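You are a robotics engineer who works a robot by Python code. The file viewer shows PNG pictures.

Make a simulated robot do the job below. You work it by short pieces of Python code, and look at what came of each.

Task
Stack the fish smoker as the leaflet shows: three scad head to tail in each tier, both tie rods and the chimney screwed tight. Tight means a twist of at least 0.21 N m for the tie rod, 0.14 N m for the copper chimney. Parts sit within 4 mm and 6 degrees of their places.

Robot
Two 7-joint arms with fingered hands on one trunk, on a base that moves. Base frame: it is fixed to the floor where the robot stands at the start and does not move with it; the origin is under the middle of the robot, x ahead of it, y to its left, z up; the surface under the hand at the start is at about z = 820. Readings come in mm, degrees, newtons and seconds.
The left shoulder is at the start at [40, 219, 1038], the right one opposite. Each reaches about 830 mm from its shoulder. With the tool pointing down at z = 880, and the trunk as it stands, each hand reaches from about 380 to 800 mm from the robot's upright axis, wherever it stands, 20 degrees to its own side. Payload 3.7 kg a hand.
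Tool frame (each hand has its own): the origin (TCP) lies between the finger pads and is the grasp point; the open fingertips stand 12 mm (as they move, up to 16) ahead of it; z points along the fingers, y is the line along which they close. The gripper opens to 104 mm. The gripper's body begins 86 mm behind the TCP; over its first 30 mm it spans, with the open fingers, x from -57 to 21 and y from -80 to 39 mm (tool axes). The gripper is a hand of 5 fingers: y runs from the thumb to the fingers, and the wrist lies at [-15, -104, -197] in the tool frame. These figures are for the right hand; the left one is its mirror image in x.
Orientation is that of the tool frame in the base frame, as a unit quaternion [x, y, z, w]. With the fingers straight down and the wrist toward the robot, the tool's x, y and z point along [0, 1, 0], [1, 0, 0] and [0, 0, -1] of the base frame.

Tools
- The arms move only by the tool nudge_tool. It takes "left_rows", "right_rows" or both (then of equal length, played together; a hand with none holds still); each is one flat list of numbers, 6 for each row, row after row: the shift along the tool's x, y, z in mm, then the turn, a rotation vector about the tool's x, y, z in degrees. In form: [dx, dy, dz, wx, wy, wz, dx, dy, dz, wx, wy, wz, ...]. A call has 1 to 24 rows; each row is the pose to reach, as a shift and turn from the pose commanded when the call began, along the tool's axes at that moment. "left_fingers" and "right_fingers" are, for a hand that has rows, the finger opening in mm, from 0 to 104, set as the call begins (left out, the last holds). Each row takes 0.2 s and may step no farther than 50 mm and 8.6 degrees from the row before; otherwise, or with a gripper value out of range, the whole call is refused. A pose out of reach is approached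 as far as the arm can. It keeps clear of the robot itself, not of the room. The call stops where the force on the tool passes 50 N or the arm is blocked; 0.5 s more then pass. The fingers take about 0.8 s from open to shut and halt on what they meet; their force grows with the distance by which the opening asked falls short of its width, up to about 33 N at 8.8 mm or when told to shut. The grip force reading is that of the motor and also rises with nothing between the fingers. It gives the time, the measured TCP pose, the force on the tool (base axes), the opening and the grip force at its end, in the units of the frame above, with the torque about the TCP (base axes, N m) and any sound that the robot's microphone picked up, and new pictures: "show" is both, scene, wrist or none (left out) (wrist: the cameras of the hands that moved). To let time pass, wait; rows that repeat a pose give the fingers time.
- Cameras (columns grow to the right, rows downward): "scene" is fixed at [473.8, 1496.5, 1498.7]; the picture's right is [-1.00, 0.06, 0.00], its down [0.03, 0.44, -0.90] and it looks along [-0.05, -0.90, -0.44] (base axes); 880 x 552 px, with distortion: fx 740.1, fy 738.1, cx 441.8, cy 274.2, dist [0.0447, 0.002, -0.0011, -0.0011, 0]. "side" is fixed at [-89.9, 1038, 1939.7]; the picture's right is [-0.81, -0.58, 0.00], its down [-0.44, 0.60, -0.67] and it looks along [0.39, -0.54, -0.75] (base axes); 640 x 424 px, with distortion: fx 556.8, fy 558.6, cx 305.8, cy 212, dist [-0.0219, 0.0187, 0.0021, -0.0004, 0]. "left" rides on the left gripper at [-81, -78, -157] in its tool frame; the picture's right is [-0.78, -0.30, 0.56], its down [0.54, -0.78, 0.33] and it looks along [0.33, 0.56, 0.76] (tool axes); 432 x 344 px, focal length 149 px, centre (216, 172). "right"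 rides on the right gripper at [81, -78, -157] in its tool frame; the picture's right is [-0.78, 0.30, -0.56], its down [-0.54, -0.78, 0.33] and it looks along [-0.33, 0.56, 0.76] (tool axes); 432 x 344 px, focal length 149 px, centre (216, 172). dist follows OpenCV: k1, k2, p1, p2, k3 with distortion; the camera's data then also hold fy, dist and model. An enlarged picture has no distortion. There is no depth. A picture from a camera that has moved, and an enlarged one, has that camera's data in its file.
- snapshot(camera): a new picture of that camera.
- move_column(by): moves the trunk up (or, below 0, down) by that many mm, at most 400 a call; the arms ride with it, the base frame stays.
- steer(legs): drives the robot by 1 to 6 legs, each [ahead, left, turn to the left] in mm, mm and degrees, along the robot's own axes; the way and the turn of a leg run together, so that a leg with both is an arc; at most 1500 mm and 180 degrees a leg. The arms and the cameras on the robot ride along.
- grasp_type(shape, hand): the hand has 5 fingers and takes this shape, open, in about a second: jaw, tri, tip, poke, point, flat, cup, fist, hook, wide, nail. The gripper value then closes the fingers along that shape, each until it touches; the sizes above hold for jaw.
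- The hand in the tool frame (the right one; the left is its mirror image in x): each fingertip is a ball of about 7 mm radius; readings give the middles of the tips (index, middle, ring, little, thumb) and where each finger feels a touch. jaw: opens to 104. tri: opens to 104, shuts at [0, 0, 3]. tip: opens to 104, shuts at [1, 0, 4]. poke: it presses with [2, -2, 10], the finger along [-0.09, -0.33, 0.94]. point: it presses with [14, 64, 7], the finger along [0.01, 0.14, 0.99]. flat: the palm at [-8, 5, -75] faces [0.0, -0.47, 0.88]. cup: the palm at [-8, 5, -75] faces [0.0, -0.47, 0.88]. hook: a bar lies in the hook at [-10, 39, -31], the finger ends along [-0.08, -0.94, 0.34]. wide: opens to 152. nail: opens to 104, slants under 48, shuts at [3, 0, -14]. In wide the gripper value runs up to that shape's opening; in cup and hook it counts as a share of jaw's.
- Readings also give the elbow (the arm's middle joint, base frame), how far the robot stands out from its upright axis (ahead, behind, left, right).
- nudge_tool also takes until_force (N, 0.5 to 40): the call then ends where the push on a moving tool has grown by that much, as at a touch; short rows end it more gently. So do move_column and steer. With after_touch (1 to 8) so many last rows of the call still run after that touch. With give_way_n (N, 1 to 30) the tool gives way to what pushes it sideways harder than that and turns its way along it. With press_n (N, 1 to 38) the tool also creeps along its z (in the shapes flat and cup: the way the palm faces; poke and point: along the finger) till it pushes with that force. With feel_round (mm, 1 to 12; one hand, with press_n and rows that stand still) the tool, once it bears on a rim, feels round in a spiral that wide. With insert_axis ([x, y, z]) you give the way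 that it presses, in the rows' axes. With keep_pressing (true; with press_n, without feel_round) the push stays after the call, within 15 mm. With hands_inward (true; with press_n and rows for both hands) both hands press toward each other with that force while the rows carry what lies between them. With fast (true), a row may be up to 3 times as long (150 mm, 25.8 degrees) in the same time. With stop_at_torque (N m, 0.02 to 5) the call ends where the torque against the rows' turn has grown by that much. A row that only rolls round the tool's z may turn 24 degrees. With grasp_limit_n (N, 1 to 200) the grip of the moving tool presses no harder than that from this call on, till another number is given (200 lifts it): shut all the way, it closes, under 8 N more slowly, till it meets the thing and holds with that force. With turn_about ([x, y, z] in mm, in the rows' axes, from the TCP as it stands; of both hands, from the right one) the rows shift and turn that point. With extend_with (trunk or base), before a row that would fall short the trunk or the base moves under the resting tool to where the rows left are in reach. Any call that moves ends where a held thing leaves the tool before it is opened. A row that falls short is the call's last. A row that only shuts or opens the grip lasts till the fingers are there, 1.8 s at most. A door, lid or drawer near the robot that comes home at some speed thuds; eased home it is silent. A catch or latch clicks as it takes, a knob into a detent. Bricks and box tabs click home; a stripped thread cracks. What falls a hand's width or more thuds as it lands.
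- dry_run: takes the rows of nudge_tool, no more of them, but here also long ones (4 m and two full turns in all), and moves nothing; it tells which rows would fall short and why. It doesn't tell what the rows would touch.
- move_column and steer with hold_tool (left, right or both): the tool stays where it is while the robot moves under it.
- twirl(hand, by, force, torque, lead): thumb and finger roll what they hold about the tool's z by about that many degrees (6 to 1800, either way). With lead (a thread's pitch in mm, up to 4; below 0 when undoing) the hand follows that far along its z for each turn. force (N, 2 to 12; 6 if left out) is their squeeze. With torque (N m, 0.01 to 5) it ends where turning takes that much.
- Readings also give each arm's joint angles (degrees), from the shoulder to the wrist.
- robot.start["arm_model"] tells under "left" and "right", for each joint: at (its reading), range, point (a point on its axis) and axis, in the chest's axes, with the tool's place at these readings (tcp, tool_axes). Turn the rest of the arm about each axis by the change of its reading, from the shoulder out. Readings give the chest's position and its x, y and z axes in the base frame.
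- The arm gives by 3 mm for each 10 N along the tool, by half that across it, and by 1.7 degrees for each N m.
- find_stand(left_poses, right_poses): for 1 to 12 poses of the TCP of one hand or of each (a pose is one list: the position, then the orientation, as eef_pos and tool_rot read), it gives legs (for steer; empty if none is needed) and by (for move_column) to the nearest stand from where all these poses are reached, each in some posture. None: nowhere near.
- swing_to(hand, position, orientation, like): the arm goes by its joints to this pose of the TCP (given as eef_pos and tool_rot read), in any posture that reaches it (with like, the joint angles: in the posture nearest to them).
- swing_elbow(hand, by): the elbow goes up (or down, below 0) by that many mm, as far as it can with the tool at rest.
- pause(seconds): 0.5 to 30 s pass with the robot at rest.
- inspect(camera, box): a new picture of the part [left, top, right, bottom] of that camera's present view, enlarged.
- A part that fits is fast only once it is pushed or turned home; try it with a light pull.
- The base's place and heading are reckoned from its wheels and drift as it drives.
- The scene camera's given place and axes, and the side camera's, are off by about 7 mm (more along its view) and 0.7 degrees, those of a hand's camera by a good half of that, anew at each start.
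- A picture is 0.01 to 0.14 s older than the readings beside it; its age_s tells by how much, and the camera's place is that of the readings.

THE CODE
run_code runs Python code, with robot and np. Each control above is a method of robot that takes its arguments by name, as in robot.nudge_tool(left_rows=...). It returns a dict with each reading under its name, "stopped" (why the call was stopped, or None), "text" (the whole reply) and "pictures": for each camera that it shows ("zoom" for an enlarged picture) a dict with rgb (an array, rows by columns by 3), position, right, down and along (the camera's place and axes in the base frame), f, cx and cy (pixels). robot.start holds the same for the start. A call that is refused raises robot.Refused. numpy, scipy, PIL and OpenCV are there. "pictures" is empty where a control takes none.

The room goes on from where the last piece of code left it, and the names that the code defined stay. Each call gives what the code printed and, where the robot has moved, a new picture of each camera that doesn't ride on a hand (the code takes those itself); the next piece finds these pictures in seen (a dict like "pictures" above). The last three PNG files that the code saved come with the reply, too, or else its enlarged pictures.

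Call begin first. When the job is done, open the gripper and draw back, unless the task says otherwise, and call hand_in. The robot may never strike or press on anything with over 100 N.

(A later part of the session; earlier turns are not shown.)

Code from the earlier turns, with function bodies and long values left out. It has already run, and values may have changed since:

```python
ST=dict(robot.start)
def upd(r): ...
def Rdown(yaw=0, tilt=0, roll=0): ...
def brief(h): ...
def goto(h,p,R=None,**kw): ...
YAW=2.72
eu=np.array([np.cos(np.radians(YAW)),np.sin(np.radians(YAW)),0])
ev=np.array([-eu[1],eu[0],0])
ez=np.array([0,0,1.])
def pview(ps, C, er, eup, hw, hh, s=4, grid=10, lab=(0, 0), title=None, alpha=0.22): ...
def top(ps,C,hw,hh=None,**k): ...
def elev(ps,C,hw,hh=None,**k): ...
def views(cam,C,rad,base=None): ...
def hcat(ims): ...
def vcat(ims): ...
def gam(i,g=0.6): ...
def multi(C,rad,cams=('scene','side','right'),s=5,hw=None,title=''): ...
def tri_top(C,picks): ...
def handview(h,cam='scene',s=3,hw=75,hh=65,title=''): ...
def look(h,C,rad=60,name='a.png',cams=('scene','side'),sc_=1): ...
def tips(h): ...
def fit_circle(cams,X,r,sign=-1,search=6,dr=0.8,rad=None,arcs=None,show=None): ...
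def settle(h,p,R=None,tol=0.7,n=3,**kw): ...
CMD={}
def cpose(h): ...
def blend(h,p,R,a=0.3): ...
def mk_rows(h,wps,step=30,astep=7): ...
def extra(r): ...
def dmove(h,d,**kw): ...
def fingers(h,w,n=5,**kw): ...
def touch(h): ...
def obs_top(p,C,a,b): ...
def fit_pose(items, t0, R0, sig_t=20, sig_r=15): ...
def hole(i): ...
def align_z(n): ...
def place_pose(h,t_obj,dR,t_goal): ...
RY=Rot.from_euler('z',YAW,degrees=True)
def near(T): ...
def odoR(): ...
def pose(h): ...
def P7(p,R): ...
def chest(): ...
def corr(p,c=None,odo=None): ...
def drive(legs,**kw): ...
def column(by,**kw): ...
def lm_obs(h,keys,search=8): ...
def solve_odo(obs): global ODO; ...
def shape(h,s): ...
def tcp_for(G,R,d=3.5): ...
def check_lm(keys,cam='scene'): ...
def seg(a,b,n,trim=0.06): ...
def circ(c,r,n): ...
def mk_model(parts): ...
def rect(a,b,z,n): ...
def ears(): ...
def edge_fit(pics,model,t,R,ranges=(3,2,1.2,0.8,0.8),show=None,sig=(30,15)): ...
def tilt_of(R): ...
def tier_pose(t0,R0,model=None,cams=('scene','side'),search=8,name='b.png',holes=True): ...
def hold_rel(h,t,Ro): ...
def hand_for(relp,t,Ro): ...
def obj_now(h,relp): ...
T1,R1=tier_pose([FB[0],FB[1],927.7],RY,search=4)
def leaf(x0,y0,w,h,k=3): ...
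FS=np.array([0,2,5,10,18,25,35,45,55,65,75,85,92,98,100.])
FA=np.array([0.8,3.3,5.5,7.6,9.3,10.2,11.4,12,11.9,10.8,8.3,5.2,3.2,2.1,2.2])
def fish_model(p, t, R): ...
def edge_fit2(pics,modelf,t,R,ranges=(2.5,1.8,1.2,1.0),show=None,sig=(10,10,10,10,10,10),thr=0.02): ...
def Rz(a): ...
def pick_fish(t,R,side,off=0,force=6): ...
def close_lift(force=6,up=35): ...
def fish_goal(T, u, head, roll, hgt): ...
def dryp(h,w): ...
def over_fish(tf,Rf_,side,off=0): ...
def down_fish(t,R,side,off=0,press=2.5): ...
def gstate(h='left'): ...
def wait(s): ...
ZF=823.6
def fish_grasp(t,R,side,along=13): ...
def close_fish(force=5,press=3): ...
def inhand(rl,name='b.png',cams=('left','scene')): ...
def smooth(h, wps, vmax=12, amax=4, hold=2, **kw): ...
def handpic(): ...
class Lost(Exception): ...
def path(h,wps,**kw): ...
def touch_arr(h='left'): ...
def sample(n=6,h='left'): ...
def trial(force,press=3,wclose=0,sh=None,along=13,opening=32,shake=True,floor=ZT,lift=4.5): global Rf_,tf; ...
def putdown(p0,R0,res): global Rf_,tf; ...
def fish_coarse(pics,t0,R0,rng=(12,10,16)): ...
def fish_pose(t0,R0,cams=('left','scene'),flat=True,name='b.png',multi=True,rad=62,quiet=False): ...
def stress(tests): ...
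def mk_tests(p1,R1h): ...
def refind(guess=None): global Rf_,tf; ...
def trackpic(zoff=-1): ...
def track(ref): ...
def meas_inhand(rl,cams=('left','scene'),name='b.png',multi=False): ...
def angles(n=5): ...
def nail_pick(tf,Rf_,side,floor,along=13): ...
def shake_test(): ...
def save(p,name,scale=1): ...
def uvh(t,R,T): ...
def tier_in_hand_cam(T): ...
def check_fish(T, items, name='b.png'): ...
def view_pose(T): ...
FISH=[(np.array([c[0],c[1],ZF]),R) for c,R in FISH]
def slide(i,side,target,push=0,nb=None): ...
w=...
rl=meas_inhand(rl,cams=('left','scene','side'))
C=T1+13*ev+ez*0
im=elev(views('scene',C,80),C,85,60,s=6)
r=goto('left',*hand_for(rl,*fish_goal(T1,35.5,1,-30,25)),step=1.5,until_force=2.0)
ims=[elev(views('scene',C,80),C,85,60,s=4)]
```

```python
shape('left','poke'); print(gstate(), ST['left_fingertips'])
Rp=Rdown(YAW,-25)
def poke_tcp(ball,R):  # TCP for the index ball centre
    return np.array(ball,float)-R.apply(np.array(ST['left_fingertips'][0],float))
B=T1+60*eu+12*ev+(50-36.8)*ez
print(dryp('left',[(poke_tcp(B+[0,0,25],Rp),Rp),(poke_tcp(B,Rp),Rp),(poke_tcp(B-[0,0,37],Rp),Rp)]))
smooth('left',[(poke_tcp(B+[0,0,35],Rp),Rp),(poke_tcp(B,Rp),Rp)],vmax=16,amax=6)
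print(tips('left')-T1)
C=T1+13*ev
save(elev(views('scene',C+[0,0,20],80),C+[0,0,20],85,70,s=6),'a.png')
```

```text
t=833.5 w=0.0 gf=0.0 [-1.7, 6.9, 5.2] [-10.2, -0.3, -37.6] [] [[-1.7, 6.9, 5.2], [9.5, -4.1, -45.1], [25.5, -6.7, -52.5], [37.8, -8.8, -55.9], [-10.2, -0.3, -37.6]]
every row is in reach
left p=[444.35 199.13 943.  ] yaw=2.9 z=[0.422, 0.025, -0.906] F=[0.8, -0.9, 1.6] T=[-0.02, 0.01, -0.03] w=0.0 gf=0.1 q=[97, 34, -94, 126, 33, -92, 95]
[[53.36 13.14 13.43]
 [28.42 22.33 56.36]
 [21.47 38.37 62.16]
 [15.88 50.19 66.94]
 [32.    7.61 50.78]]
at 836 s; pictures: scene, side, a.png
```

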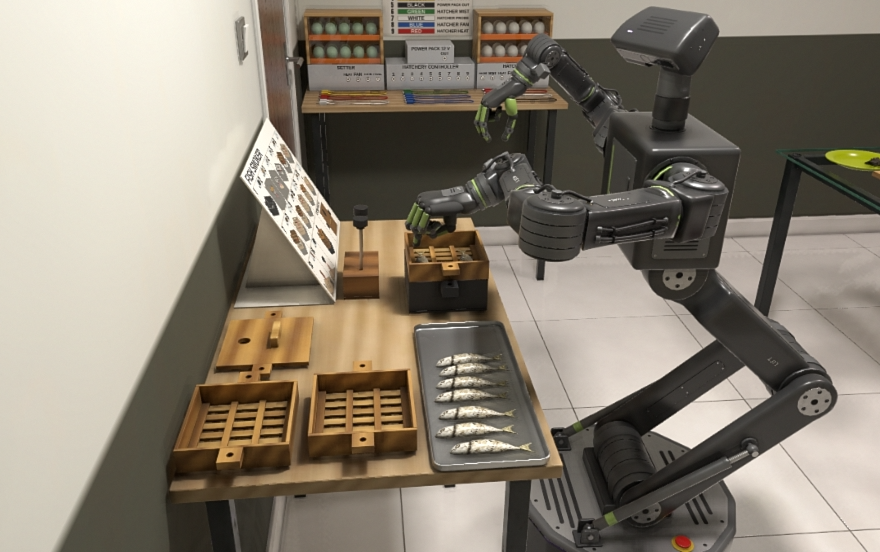

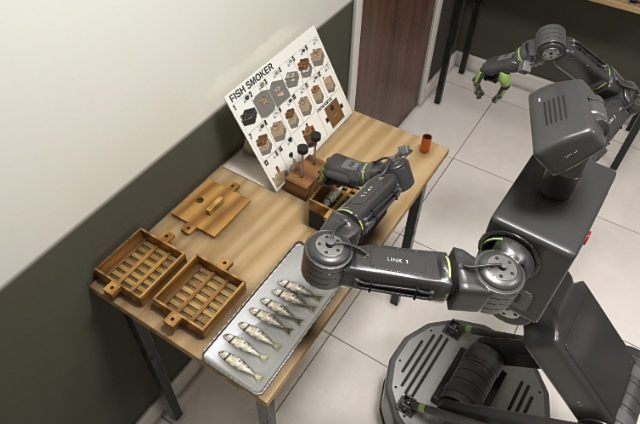

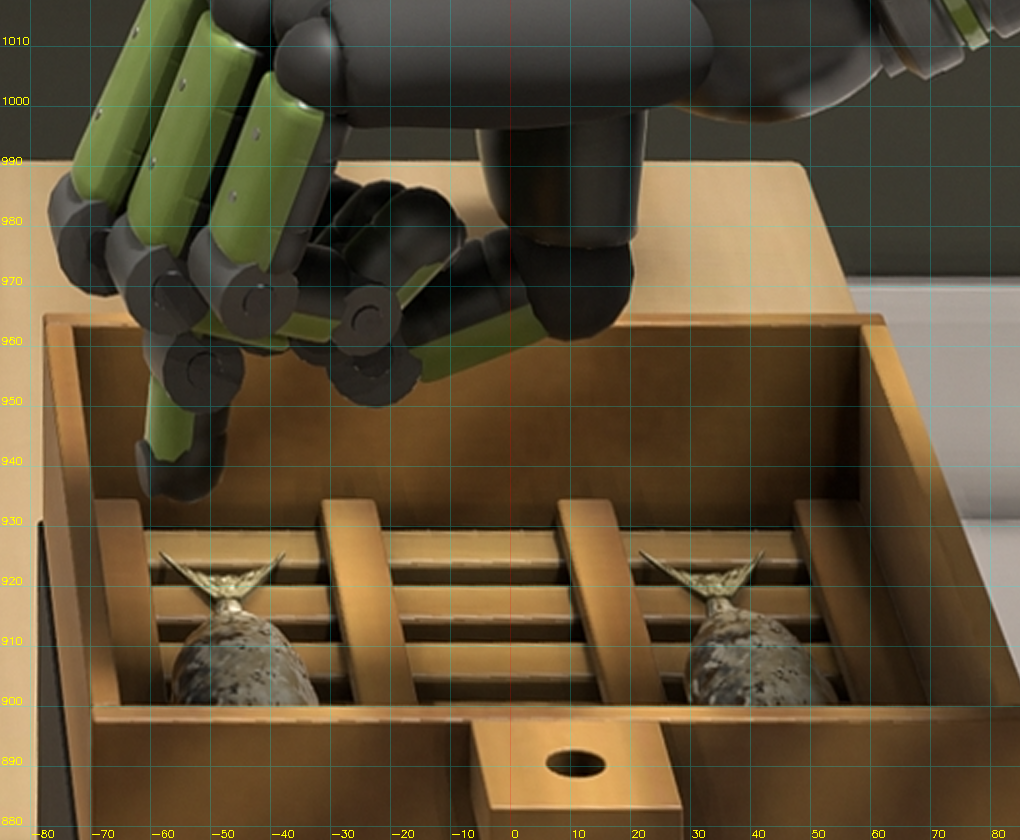

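```python
def ball(u,v,h,T): return T+u*eu+v*ev+(h-36.8)*ez
goto('left',poke_tcp(ball(61,12,42,T1),Rp),Rp,step=4,quiet=True,until_force=2.5)
ims=[elev(views('scene',C,80),C,85,55,s=4)]
r=goto('left',poke_tcp(ball(61,12,14.7,T1),Rp),Rp,step=2,until_force=2.5); print(RY.inv().apply(tips('left')[0]-T1)+[0,0,36.8],touch('left'))
ims.append(elev(views('scene',C,80),C,85,55,s=4))
save(hcat(ims),'a.png')
```

```text
left p=[452.45 200.52 907.2 ] yaw=2.9 z=[0.422, 0.025, -0.906] F=[-0.7, -0.3, 0.5] T=[0.03, 0.0, 0.03] w=0.0 gf=0.1 q=[93, 34, -98, 124, 27, -90, 97]
[62.08 11.6  14.43] []
at 841 s; pictures: scene, side, a.png
```

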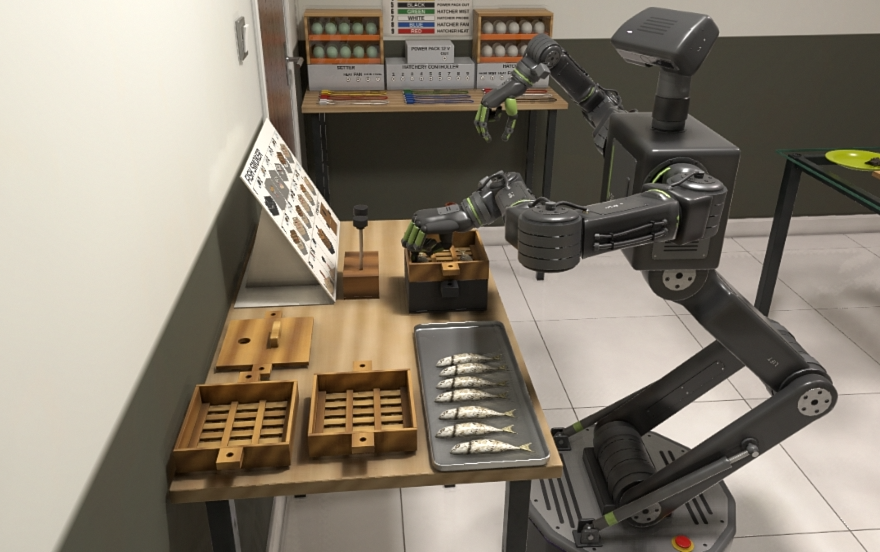

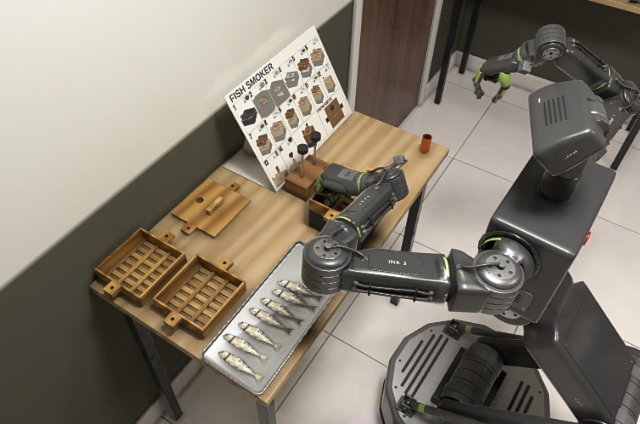

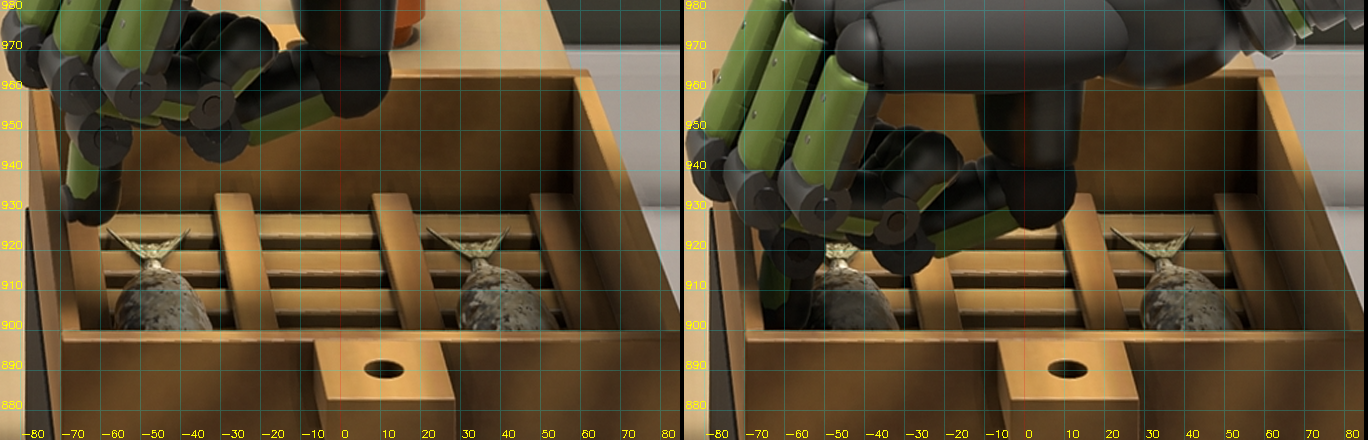

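```python
dmove('left',-2.3*eu,step=0.6,hold=2,quiet=True); print(RY.inv().apply(tips('left')[0]-T1)+[0,0,36.8],touch('left'))
dmove('left',[0,0,50],step=8,quiet=True)
smooth('left',[view_pose(T1)],vmax=20,amax=6,quiet=True)
o=check_fish(T1,[(-42,1),(42,1)])
```

```text
[58.42 12.29 13.79] []
cam fix [-2.23  0.11  0.02] inl 0.56
target u -42 : u -41.9 v -0.2 h 8.6 yaw 1.4 pitch 0.0 roll -0.0 inl 0.78
target u 42 : u 43.0 v 1.6 h 8.6 yaw -1.6 pitch 0.0 roll -0.0 inl 0.82
at 846 s; pictures: scene, side, b.png
```

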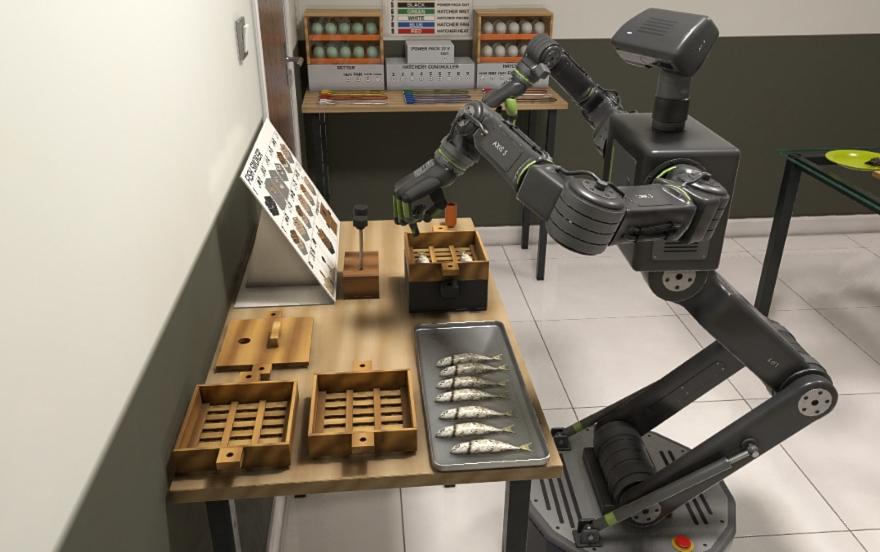

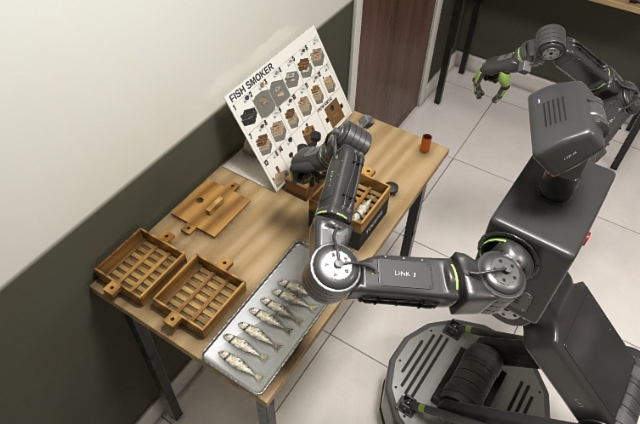

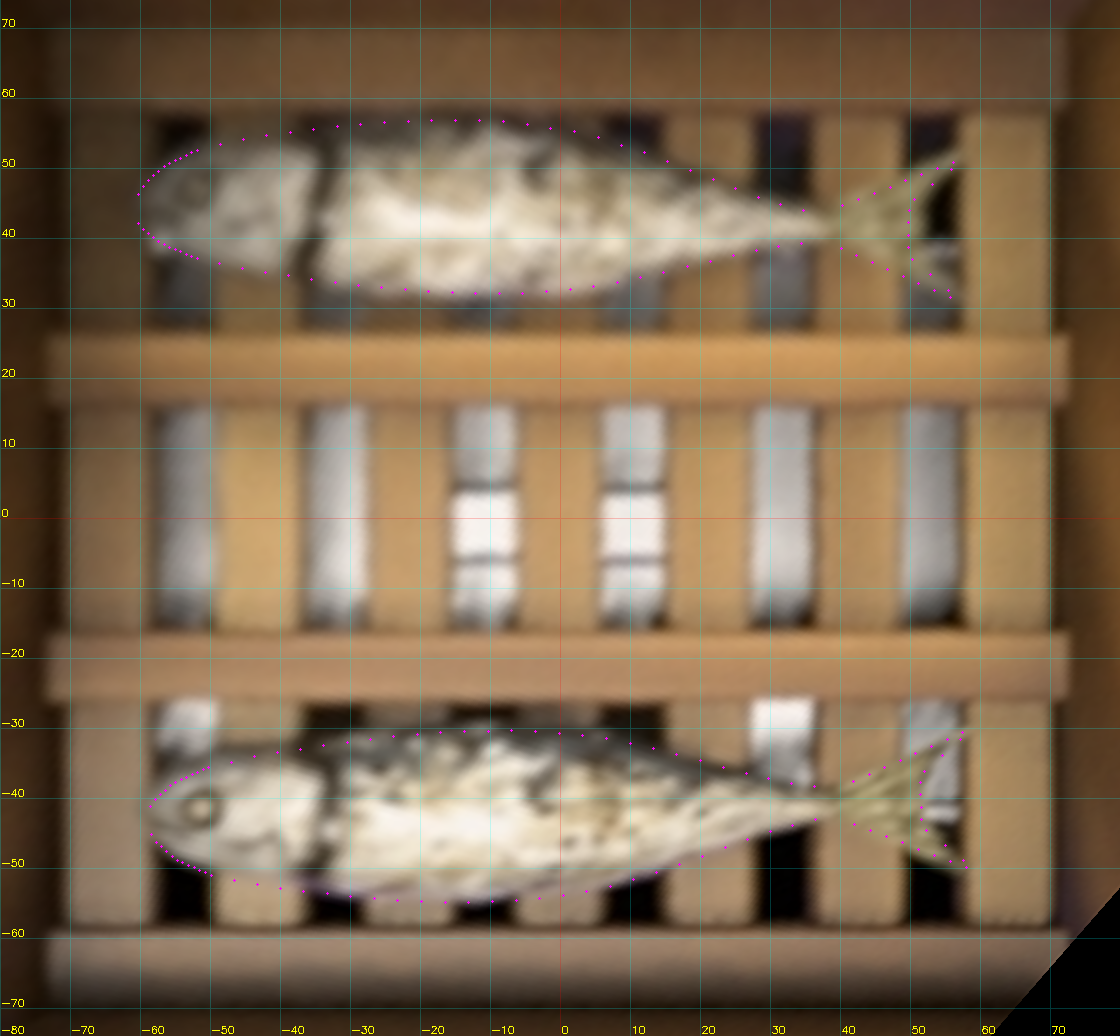

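```python
print(FS,FA)
p0,R0=cpose('left')
for y in (395,450):
  for yw in (93,70):
    print(y,yw,dryp('left',[(np.array([430,330,985.]),Rdown(30)),(np.array([375,y,900.]),Rdown(yw)),(np.array([375,y,822.]),Rdown(yw))]))
Cc=np.array([365,470,ZF+8])
save(hcat([top(views('scene',Cc,110),Cc,130,90,s=4),]),'a.png')
for i in range(2,9): print(i,FISH[i][0],FISH[i][1].as_euler('ZYX',degrees=True)[0])
```

```text
[  0.   2.   5.  10.  18.  25.  35.  45.  55.  65.  75.  85.  92.  98. 100.] [ 0.8  3.3  5.5  7.6  9.3 10.2 11.4 12.  11.9 10.8  8.3  5.2  3.2  2.1  2.2]
395 93 every row is in reach
395 70 every row is in reach
450 93 every row is in reach
450 70 every row is in reach
2 [361.54 439.09 823.6 ] 11.230762057598374
3 [357.11 469.03 823.6 ] 9.623971106252117
4 [363.89 510.66 823.6 ] 2.6061267567987896
5 [368.08 545.35 823.6 ] 4.619855005974697
6 [363.76 590.7  823.6 ] 2.73876690857221
7 [370.91 630.66 823.6 ] 5.516762458723254
8 [351.58 670.27 823.6 ] 2.6811016106274383
at 846 s; pictures: scene, side, a.png
```

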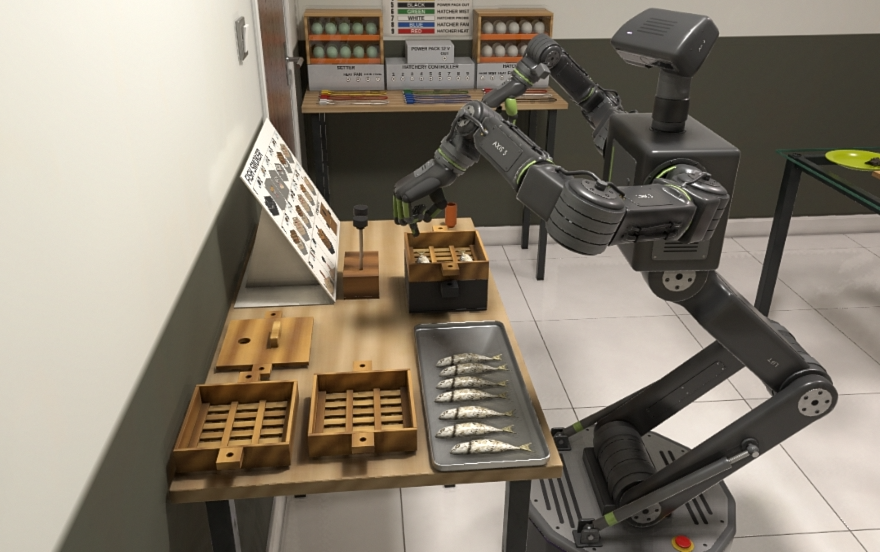

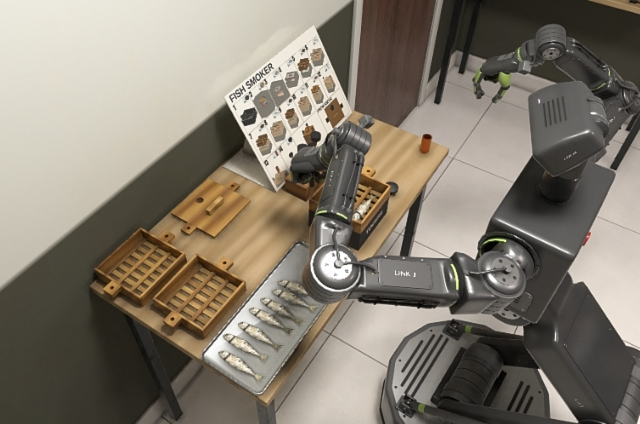

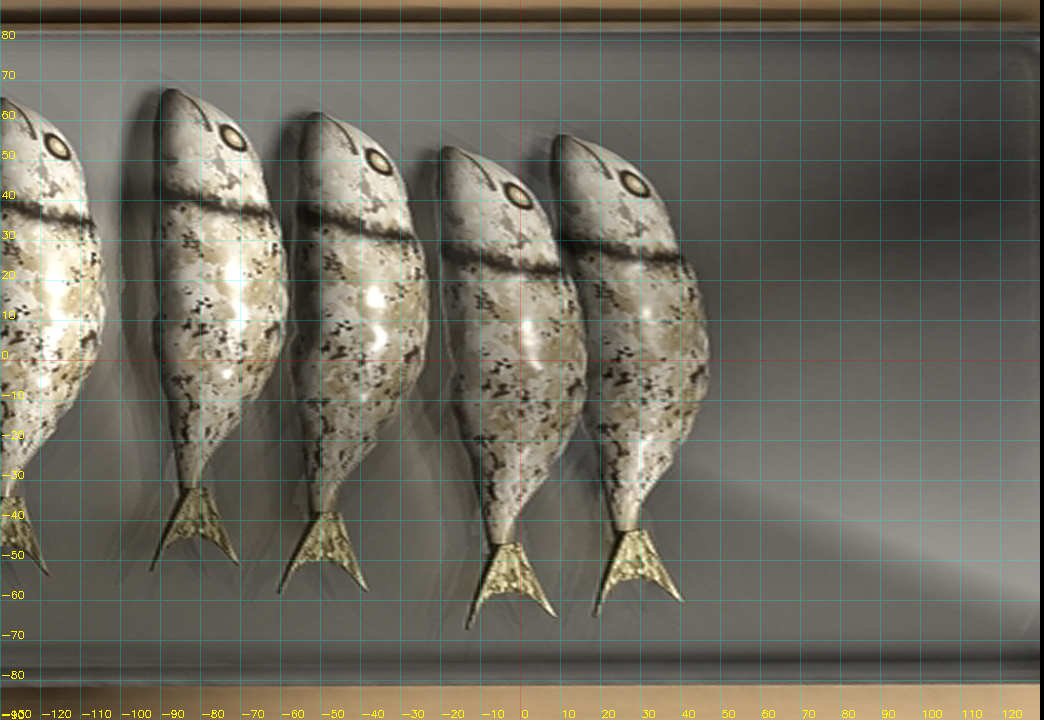

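```python
def slide2(i,side,target,along=13,yaw=None,lat=0,wclose=None,wopen=None,first=None):
    tf,Rf_=FISH[i]; pg,Rh=fish_grasp(tf,Rf_,side,along); pg[2]=ZF+12.4
    smooth('left',[(pg+[0,0,45],Rh),(pg+[0,0,24],Rh)],vmax=14,amax=6,quiet=True)
    t,R=fish_pose(tf,Rf_,cams=('left',),name='c.png'); pg,Rh=fish_grasp(t,R,side,along); pg[2]=ZF+12.4; CMD.pop('left',None)
    if np.linalg.norm(t-tf)>5: raise Lost('fish not where expected')
    dlt=t-tf; pg=pg+R.apply([0,lat,0]); hw=np.interp(60-along,FS,FA)
    goto('left',pg+[0,0,14],Rh,step=6,quiet=True); r=goto('left',pg+[0,0,-3],Rh,step=1.5,until_force=2.2,quiet=True); print('down',pose('left')[0],gstate())
    if pose('left')[0][2]>pg[2]+3: raise Lost('finger rests on something')
    dmove('left',[0,0,0.8],quiet=True); w0=ST['left_gripper_width']
    fingers('left',wclose or max(2*hw-6,4),n=6,grasp_limit_n=2.5); print(gstate())
    p0,R0=cpose('left'); yaw=YAW if yaw is None else yaw; pt,Rt=fish_grasp(np.array(target,float),Rz(yaw),side,along); pt[2]=p0[2]; pt[:2]+=dlt[:2]
    try: smooth('left',([(p0+first,R0)] if first is not None else [])+[(pt,Rt)],vmax=6,amax=2,quiet=True)
    finally: fingers('left',wopen or 2*hw+9)
    p0,R0=cpose('left'); goto('left',p0+[0,0,38],R0,step=10,quiet=True)
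    FISH[i]=fish_pose(np.array([target[0],target[1],ZF]),Rz(yaw),multi=2)
smooth('left',[(np.array([440,350,985.]),Rdown(-35)),(np.array([390,425,915.]),Rdown(-78))],vmax=25,amax=7,quiet=True)
shape('left','tip'); fingers('left',17)
print(gstate())
slide2(2,-1,(364,392,ZF),along=-21,first=np.array([1,-10,0.]))
```

```text
t=854.1 w=14.5 gf=0.1 [-1.4, 16.0, 4.5] [0.9, -16.5, 3.6] []
fish [362.55 443.54 823.6 ] yaw,pitch,roll [15.77 -0.   -0.  ] inl 0.60
  > stopped in row 12 (left hand): the force on the tool changed by as much as was asked; the commanded pose now lies on the row's line, as far along as the tool got
STOPPED: stopped in row 12 (left hand): the force on the tool changed by as much as was asked; the commanded pose now lies on the row's line, as far along as the tool got
down [342.51 438.79 836.2 ] t=860.3 w=18.0 gf=0.1 [-0.3, 14.8, 3.8] [0.9, -16.5, 3.6] ['left_touch: [-, -, -, -, [-3.2, -20.5, 12.0]]']
t=862.8 w=5.6 gf=0.6 [-0.9, 10.6, 3.8] [-0.4, -9.7, 3.4] ['left_touch: [[0.4, 6.7, 9.0], -, -, -, [-0.2, -6.6, 8.9]]']
fish [367.97 396.39 823.6 ] yaw,pitch,roll [ 4.65 -0.   -0.  ] inl 0.68
at 869 s; pictures: scene, side, c.png, b.png
```

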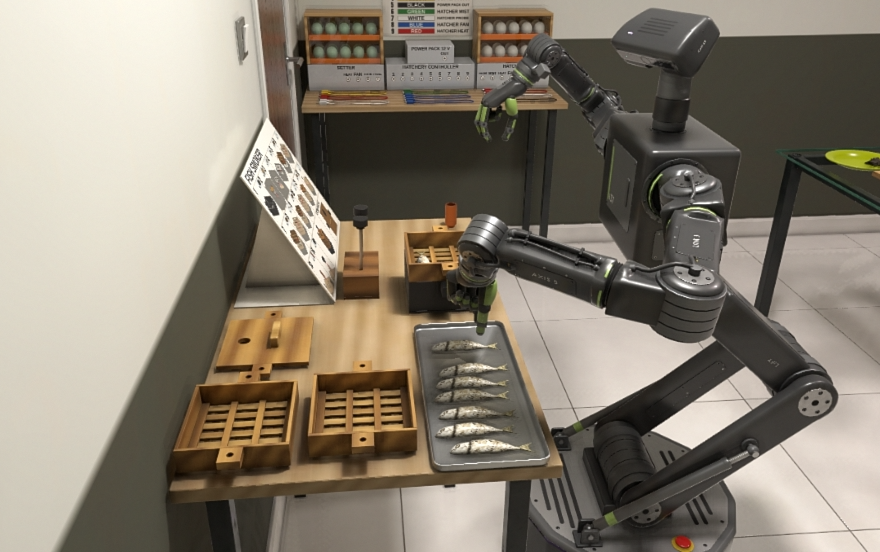

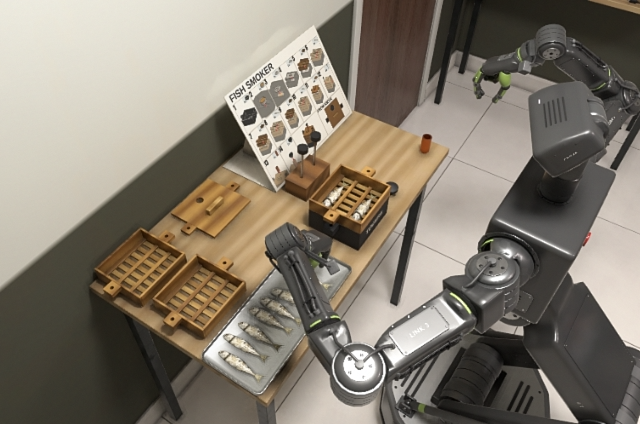

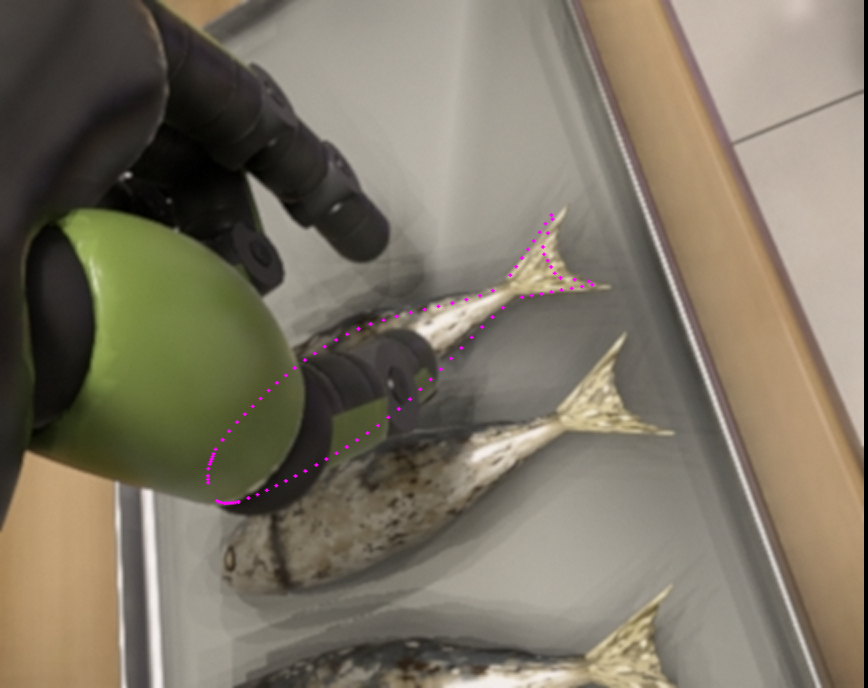

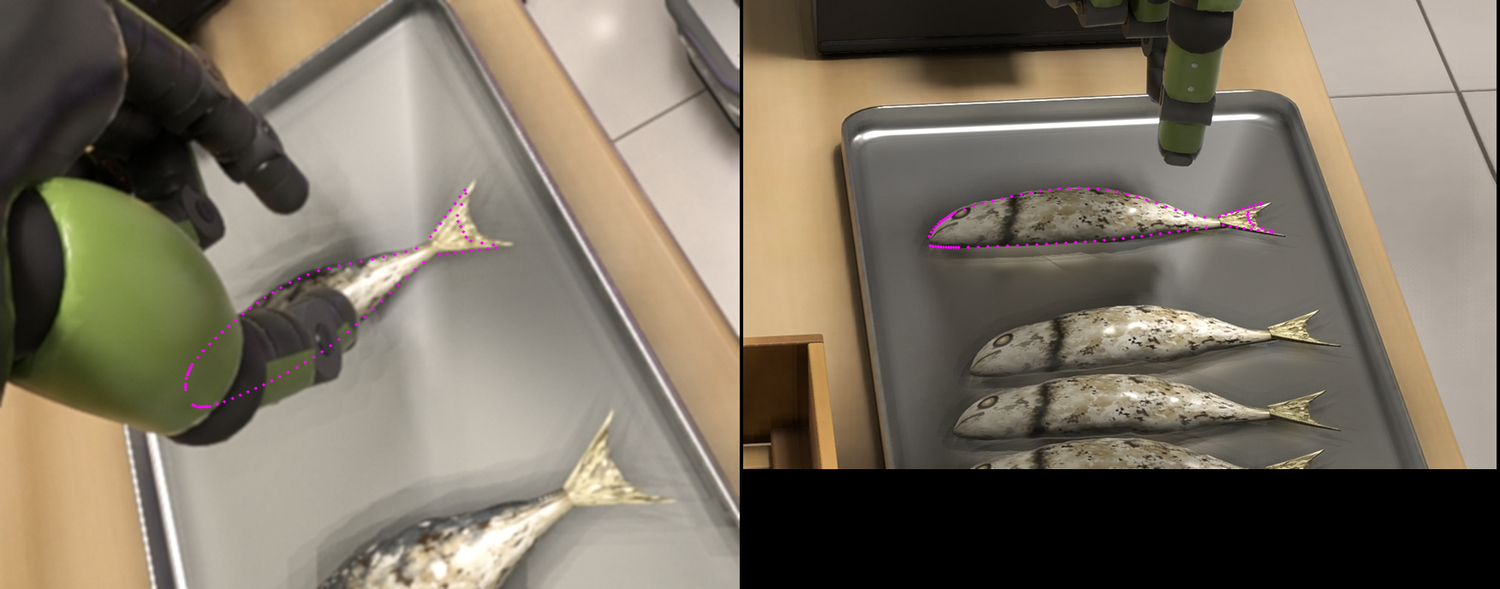

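```python
tf,Rf_=FISH[2]; pg,Rh=fish_grasp(tf,Rf_,1); pg[2]=ZF
w=[(np.array([385,420,905.]),Rdown(-70)),(np.array([425,425,915.]),Rdown(0)),(np.array([400,410,905.]),Rdown(70)),(pg+[0,0,60],Rh)]
print(dryp('left',w))
smooth('left',w,vmax=25,amax=7)
shape('left','nail'); fingers('left',33)
smooth('left',[(pg+[0,0,25],Rh)],vmax=10)
t,R=fish_pose(tf,Rf_,cams=('left','scene'))
print(ST['left_elbow'])
```

```text
left hand would fall short: row 4 (row 4: joint 6, 7 at its end (1 is at the shoulder); short by 3.0 mm and 47.0 degrees; another posture of the arm reaches the last pose; with extend_with the robot looks for a place from which the rows are in reach)
left p=[381.69 397.67 882.1 ] yaw=94.7 z=[-0.0, 0.002, -1.0] F=[0.2, 0.5, -0.8] T=[-0.02, -0.03, 0.0] w=23.2 gf=0.1 q=[110, 41, -112, 107, 87, -112, 154]
left p=[380.89 396.87 848.1 ] yaw=94.7 z=[-0.0, 0.002, -1.0] F=[-1.1, -0.3, 0.3] T=[0.01, 0.0, 0.01] w=33.8 gf=0.0 q=[111, 39, -121, 107, 87, -104, 157]
fish [366.62 396.16 823.6 ] yaw,pitch,roll [ 3.29  0.   -0.  ] inl 0.75
[223.8, 522.9, 1144.9]
at 883 s; pictures: scene, side, b.png
```

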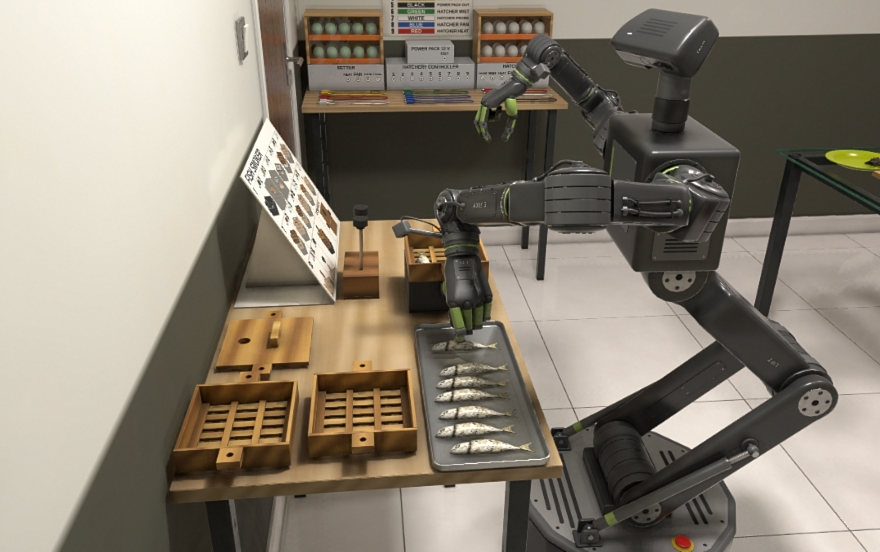

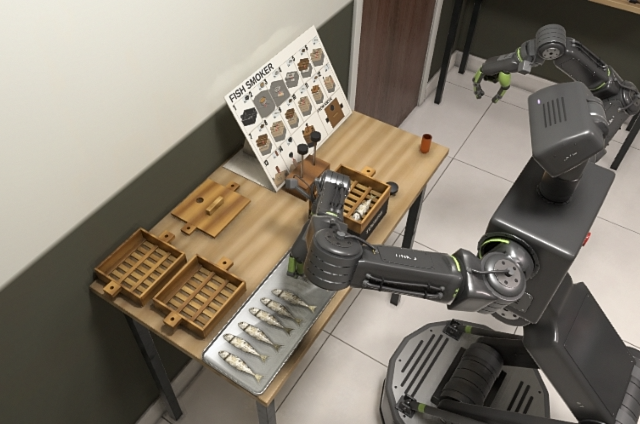

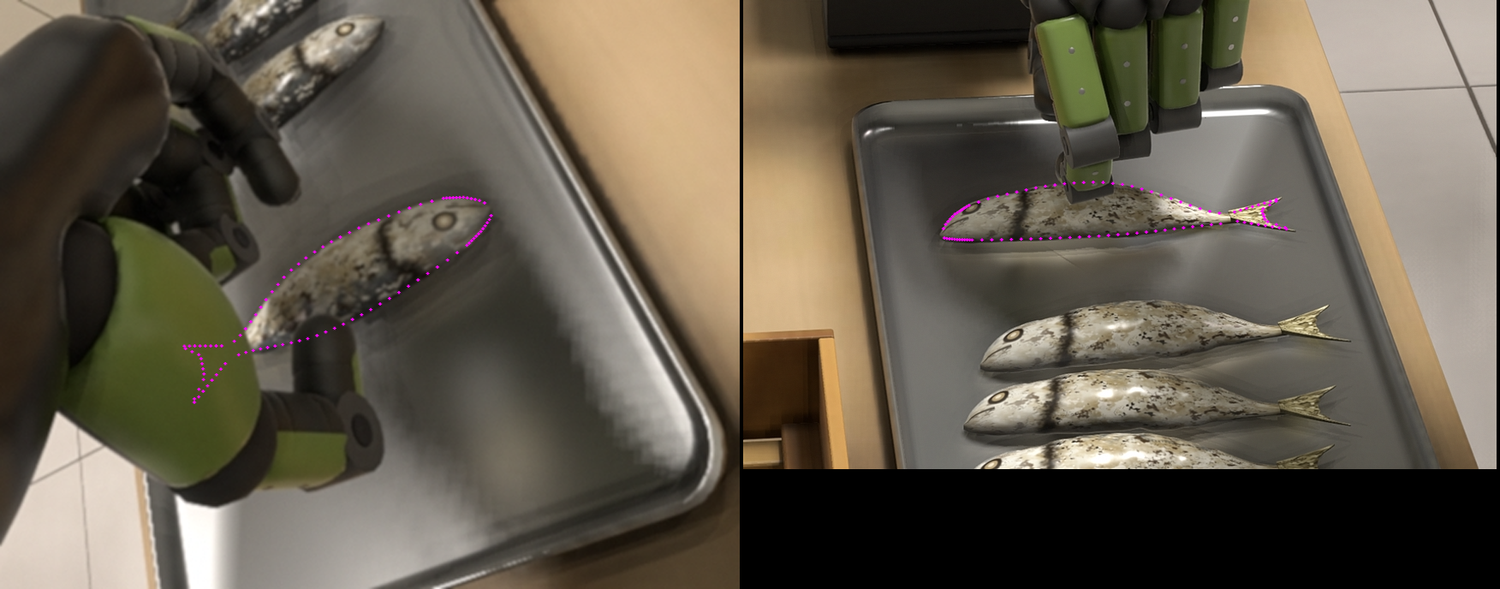

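```python
am=robot.start['arm_model']['left']
print([j['range'] for j in (am['joints'] if isinstance(am,dict) and 'joints' in am else am) if isinstance(j,dict)] if not isinstance(am,dict) or 'joints' in am else am)
FISH[2]=(t,R)
s=dryp('left',[(pg+[0,0,-6],Rh)]); print(s)
if 'every row' in s:
    a,rl=nail_pick(*FISH[2],1,ZF)
    print(a,rl)
```

```text
{'at': [-4.66, 93.25, 57.07, 97.46, 94.48, -104.89, 10.44], 'range': [[-66.0, 170.0], [-23.0, 147.0], [-147.0, 147.0], [2.0, 144.0], [-164.0, 164.0], [-115.0, 115.0], [-172.0, 172.0]], 'point': [[39.3, 148.3, 1.0], [39.3, 216.8, 1.1], [39.7, 311.8, 6.7], [52.9, 532.4, 35.6], [111.1, 535.4, 111.6], [231.3, 499.8, 266.3], [264.5, 500.0, 222.4]], 'axis': [[0.0, -1.0, -0.0023], [0.9968, 0.0002, -0.0805], [-0.0046, -0.9983, -0.0587], [0.7929, 0.0322, -0.6085], [-0.6036, 0.1785, -0.777], [-0.1454, -0.9829, -0.1129], [-0.6024, -0.0026, 0.7982]], 'slides': [False, False, False, False, False, False, False], 'tcp': [335.9, 485.5, 69.1], 'tool_axes': [[0.0008, 1.0, 0.0038], [1.0, -0.0008, 0.0008], [0.0008, 0.0038, -1.0]]}
every row is in reach
fish [365.3  397.33 823.6 ] yaw,pitch,roll [ 4.4  0.  -0. ] inl 0.64
  > stopped in row 11 (left hand): the force on the tool changed by as much as was asked; the commanded pose now lies on the row's line, as far along as the tool got
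STOPPED: stopped in row 11 (left hand): the force on the tool changed by as much as was asked; the commanded pose now lies on the row's line, as far along as the tool got
left p=[376.29 399.07 817.3 ] yaw=94.2 z=[-0.002, -0.004, -1.0] F=[0.3, -0.3, 1.4] T=[0.05, 0.0, 0.02] w=32.9 gf=0.0 q=[108, 39, -122, 107, 84, -101, 159]
t=888.2 w=32.9 gf=0.0 [-1.8, 23.9, -14.6] [-2.8, -23.8, -14.8] ['left_touch: [[-5.4, 20.6, -6.6], -, -, -, -]']
left p=[374.69 398.67 815.9 ] yaw=94.3 z=[0.0, -0.004, -1.0] F=[-1.2, 0.1, 3.5] T=[0.01, 0.0, -0.03] w=19.9 gf=5.0 q=[108, 39, -122, 108, 84, -101, 159] t=891.4 w=19.9 gf=5.0 [-3.2, 16.6, -13.4] [-3.1, -17.9, -14.5] ['left_touch: [[-3.9, 14.0, -14.1], -, -, -, [-2.3, -12.0, -14.1]]']
contact angles [-19.75   5.81] span 23.92 w 19.4 gf 4.9
-6.970054849947278 (array([10.8, -0.6, -6.9]), Rotation.from_matrix(array([[-1.,  0.,  0.],
                            [ 0.,  1., -0.],
                            [-0., -0., -1.]])))
at 895 s; pictures: scene, side, c.png
```

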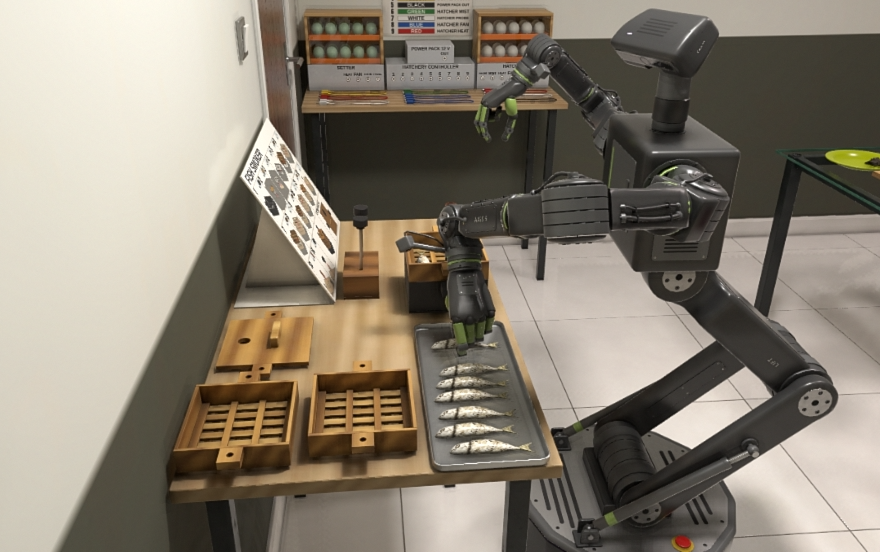

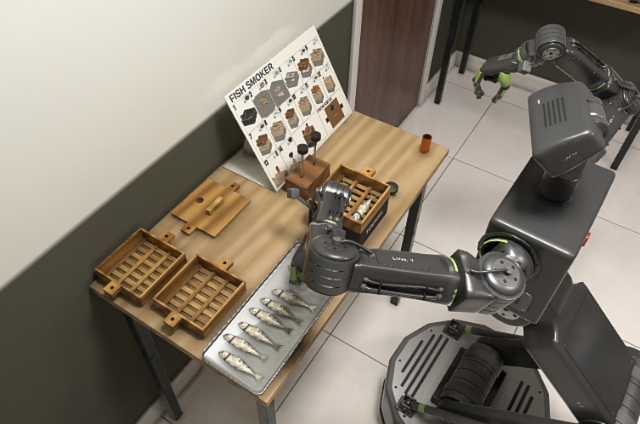

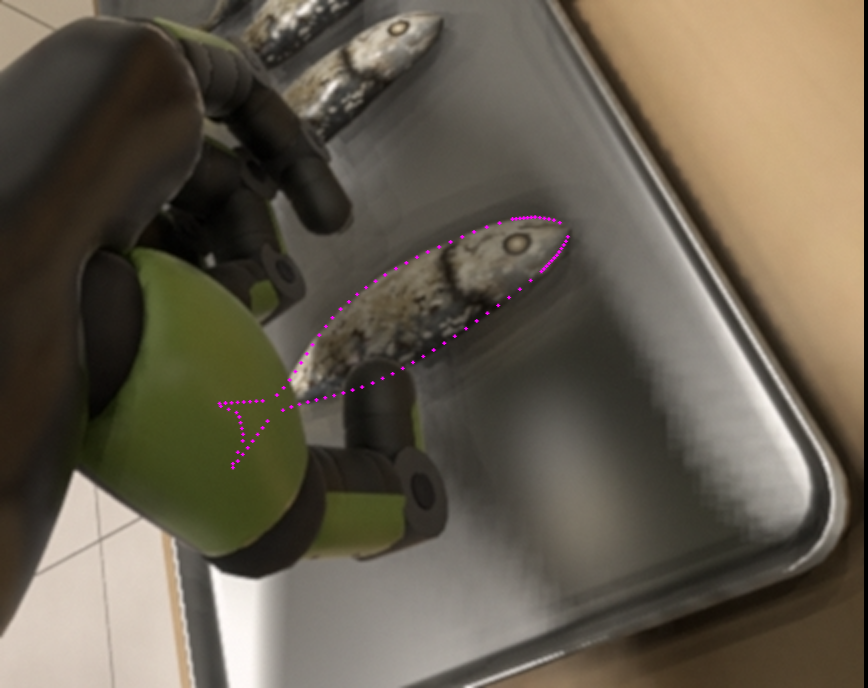

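```python
shake_test()
rl=meas_inhand(rl,name='c.png')
p0,R0=cpose('left')
w=[(p0+[0,0,30],R0),(np.array([395,400,905.]),Rdown(85)),(np.array([425,385,965.]),Rdown(60)),(np.array([425,290,980.]),Rdown(25)),hand_for(rl,*fish_goal(T1,0,-1,0,85)),hand_for(rl,*fish_goal(T1,0,-1,0,52))]
print(w[-1][0]); s=dryp('left',w+[hand_for(rl,*fish_goal(T1,0,-1,0,20))]); print(s)
```

```text
contact angles [-16.83   7.71] span 23.9 w 19.4 gf 5.0
fish [365.88 397.28 828.67] yaw,pitch,roll [ 2.63 -1.17 -0.01] inl 0.73
 in hand [ 9.5  -0.48 -6.7 ] [  1.82   0.2  178.3 ]
[393.74 174.87 927.31]
every row is in reach
at 899 s; pictures: scene, side, c.png
```

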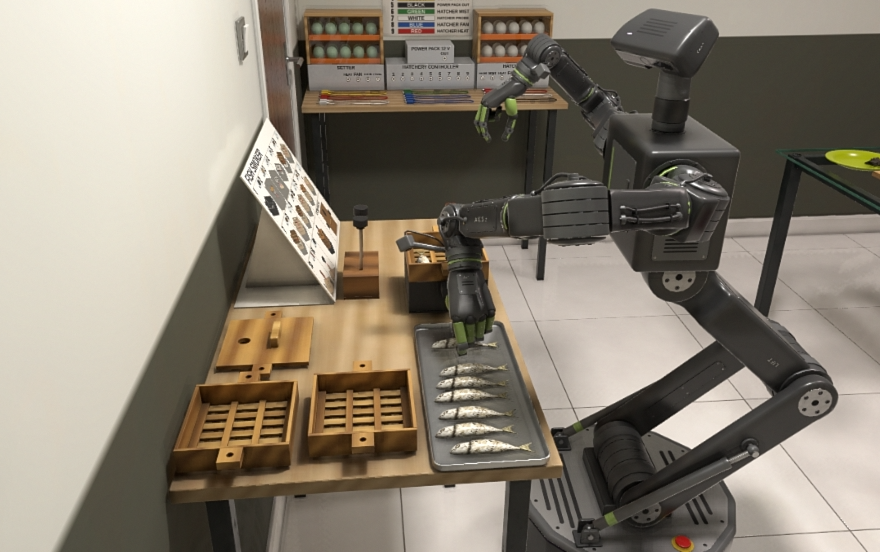

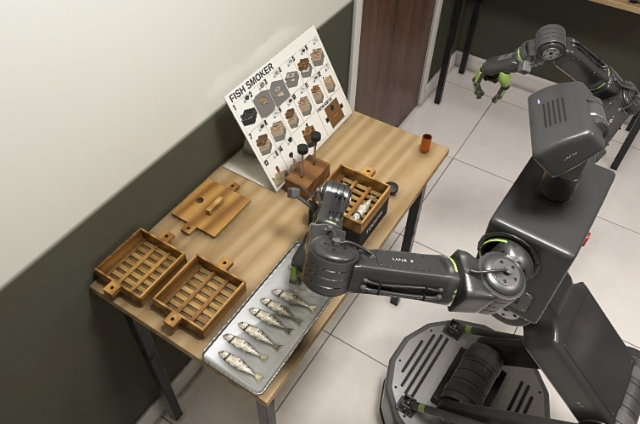

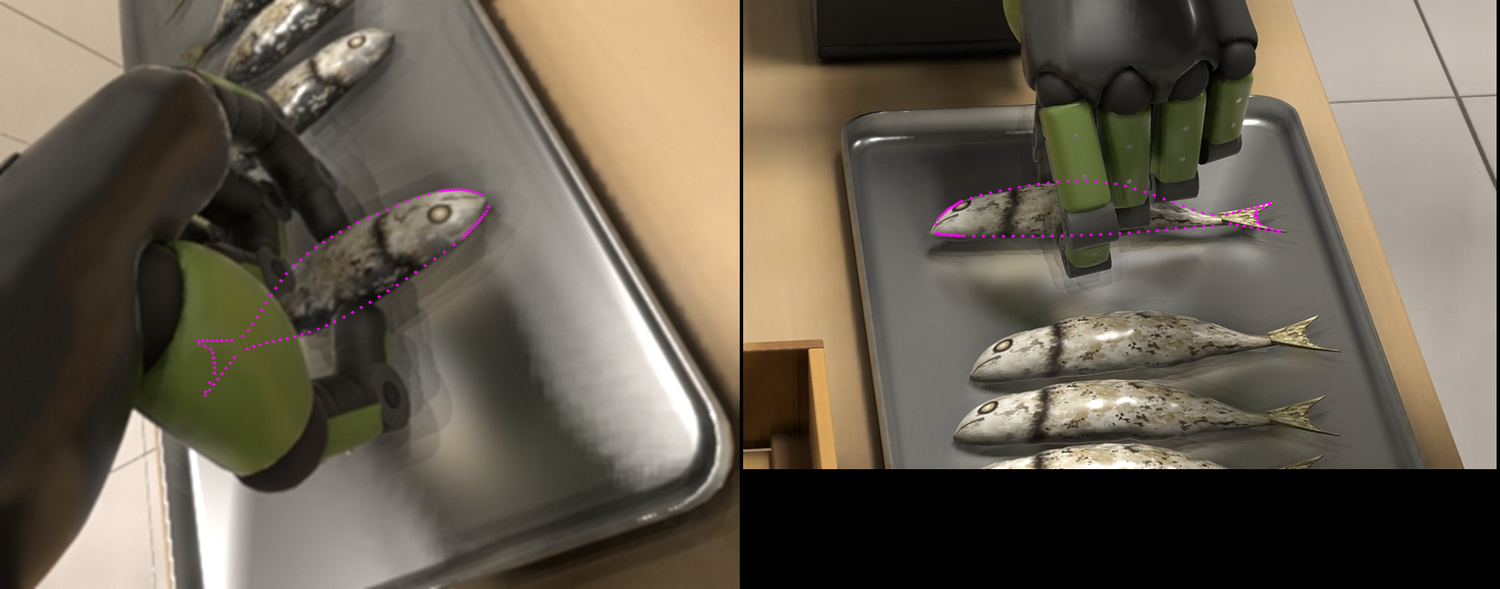

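```python
smooth('left',w,vmax=16,amax=4)
print(gstate())
rl=meas_inhand(rl,cams=('left','scene','side'))
print(uvh(*obj_now('left',rl),T1))
goto('left',*hand_for(rl,*fish_goal(T1,0,-1,0,50)),step=4,astep=2,quiet=True)
r=goto('left',*hand_for(rl,*fish_goal(T1,0,-1,0,34)),step=3,until_force=2.5)
C=T1-13*ev
save(elev(views('scene',C,80),C,85,60,s=6),'a.png'); print(gstate())
```

```text
left p=[394.04 174.96 926.7 ] yaw=4.6 z=[0.002, 0.023, -1.0] F=[-0.2, 0.3, 0.5] T=[-0.02, 0.0, -0.03] w=18.1 gf=5.0 q=[117, 26, -106, 117, 72, -80, 97]
t=906.6 w=18.1 gf=5.0 [-3.3, 16.5, -12.4] [-3.3, -17.9, -14.7] ['left_touch: [[-2.8, 12.1, -14.0], -, -, -, [-1.3, -12.3, -13.2]]']
fish [392.43 183.97 934.05] yaw,pitch,roll [-87.57  -0.41  -0.91] inl 0.48
 in hand [ 9.29 -0.69 -6.73] [  2.49  -1.36 177.93]
u 0.0 v -0.1 h 51.8 yaw -0.3 pitch -0.4 roll -0.9
left p=[394.54 176.06 909.1 ] yaw=4.7 z=[0.017, 0.03, -0.999] F=[-0.3, -0.3, -0.7] T=[0.02, 0.04, 0.02] w=18.1 gf=5.8 q=[116, 26, -108, 118, 69, -79, 100]
t=908.8 w=18.1 gf=5.8 [-3.3, 16.5, -12.4] [-3.3, -17.9, -14.7] ['left_touch: [[-2.8, 11.6, -13.8], -, -, -, [-2.9, -12.0, -13.0]]']
at 909 s; pictures: scene, side, b.png, a.png
```

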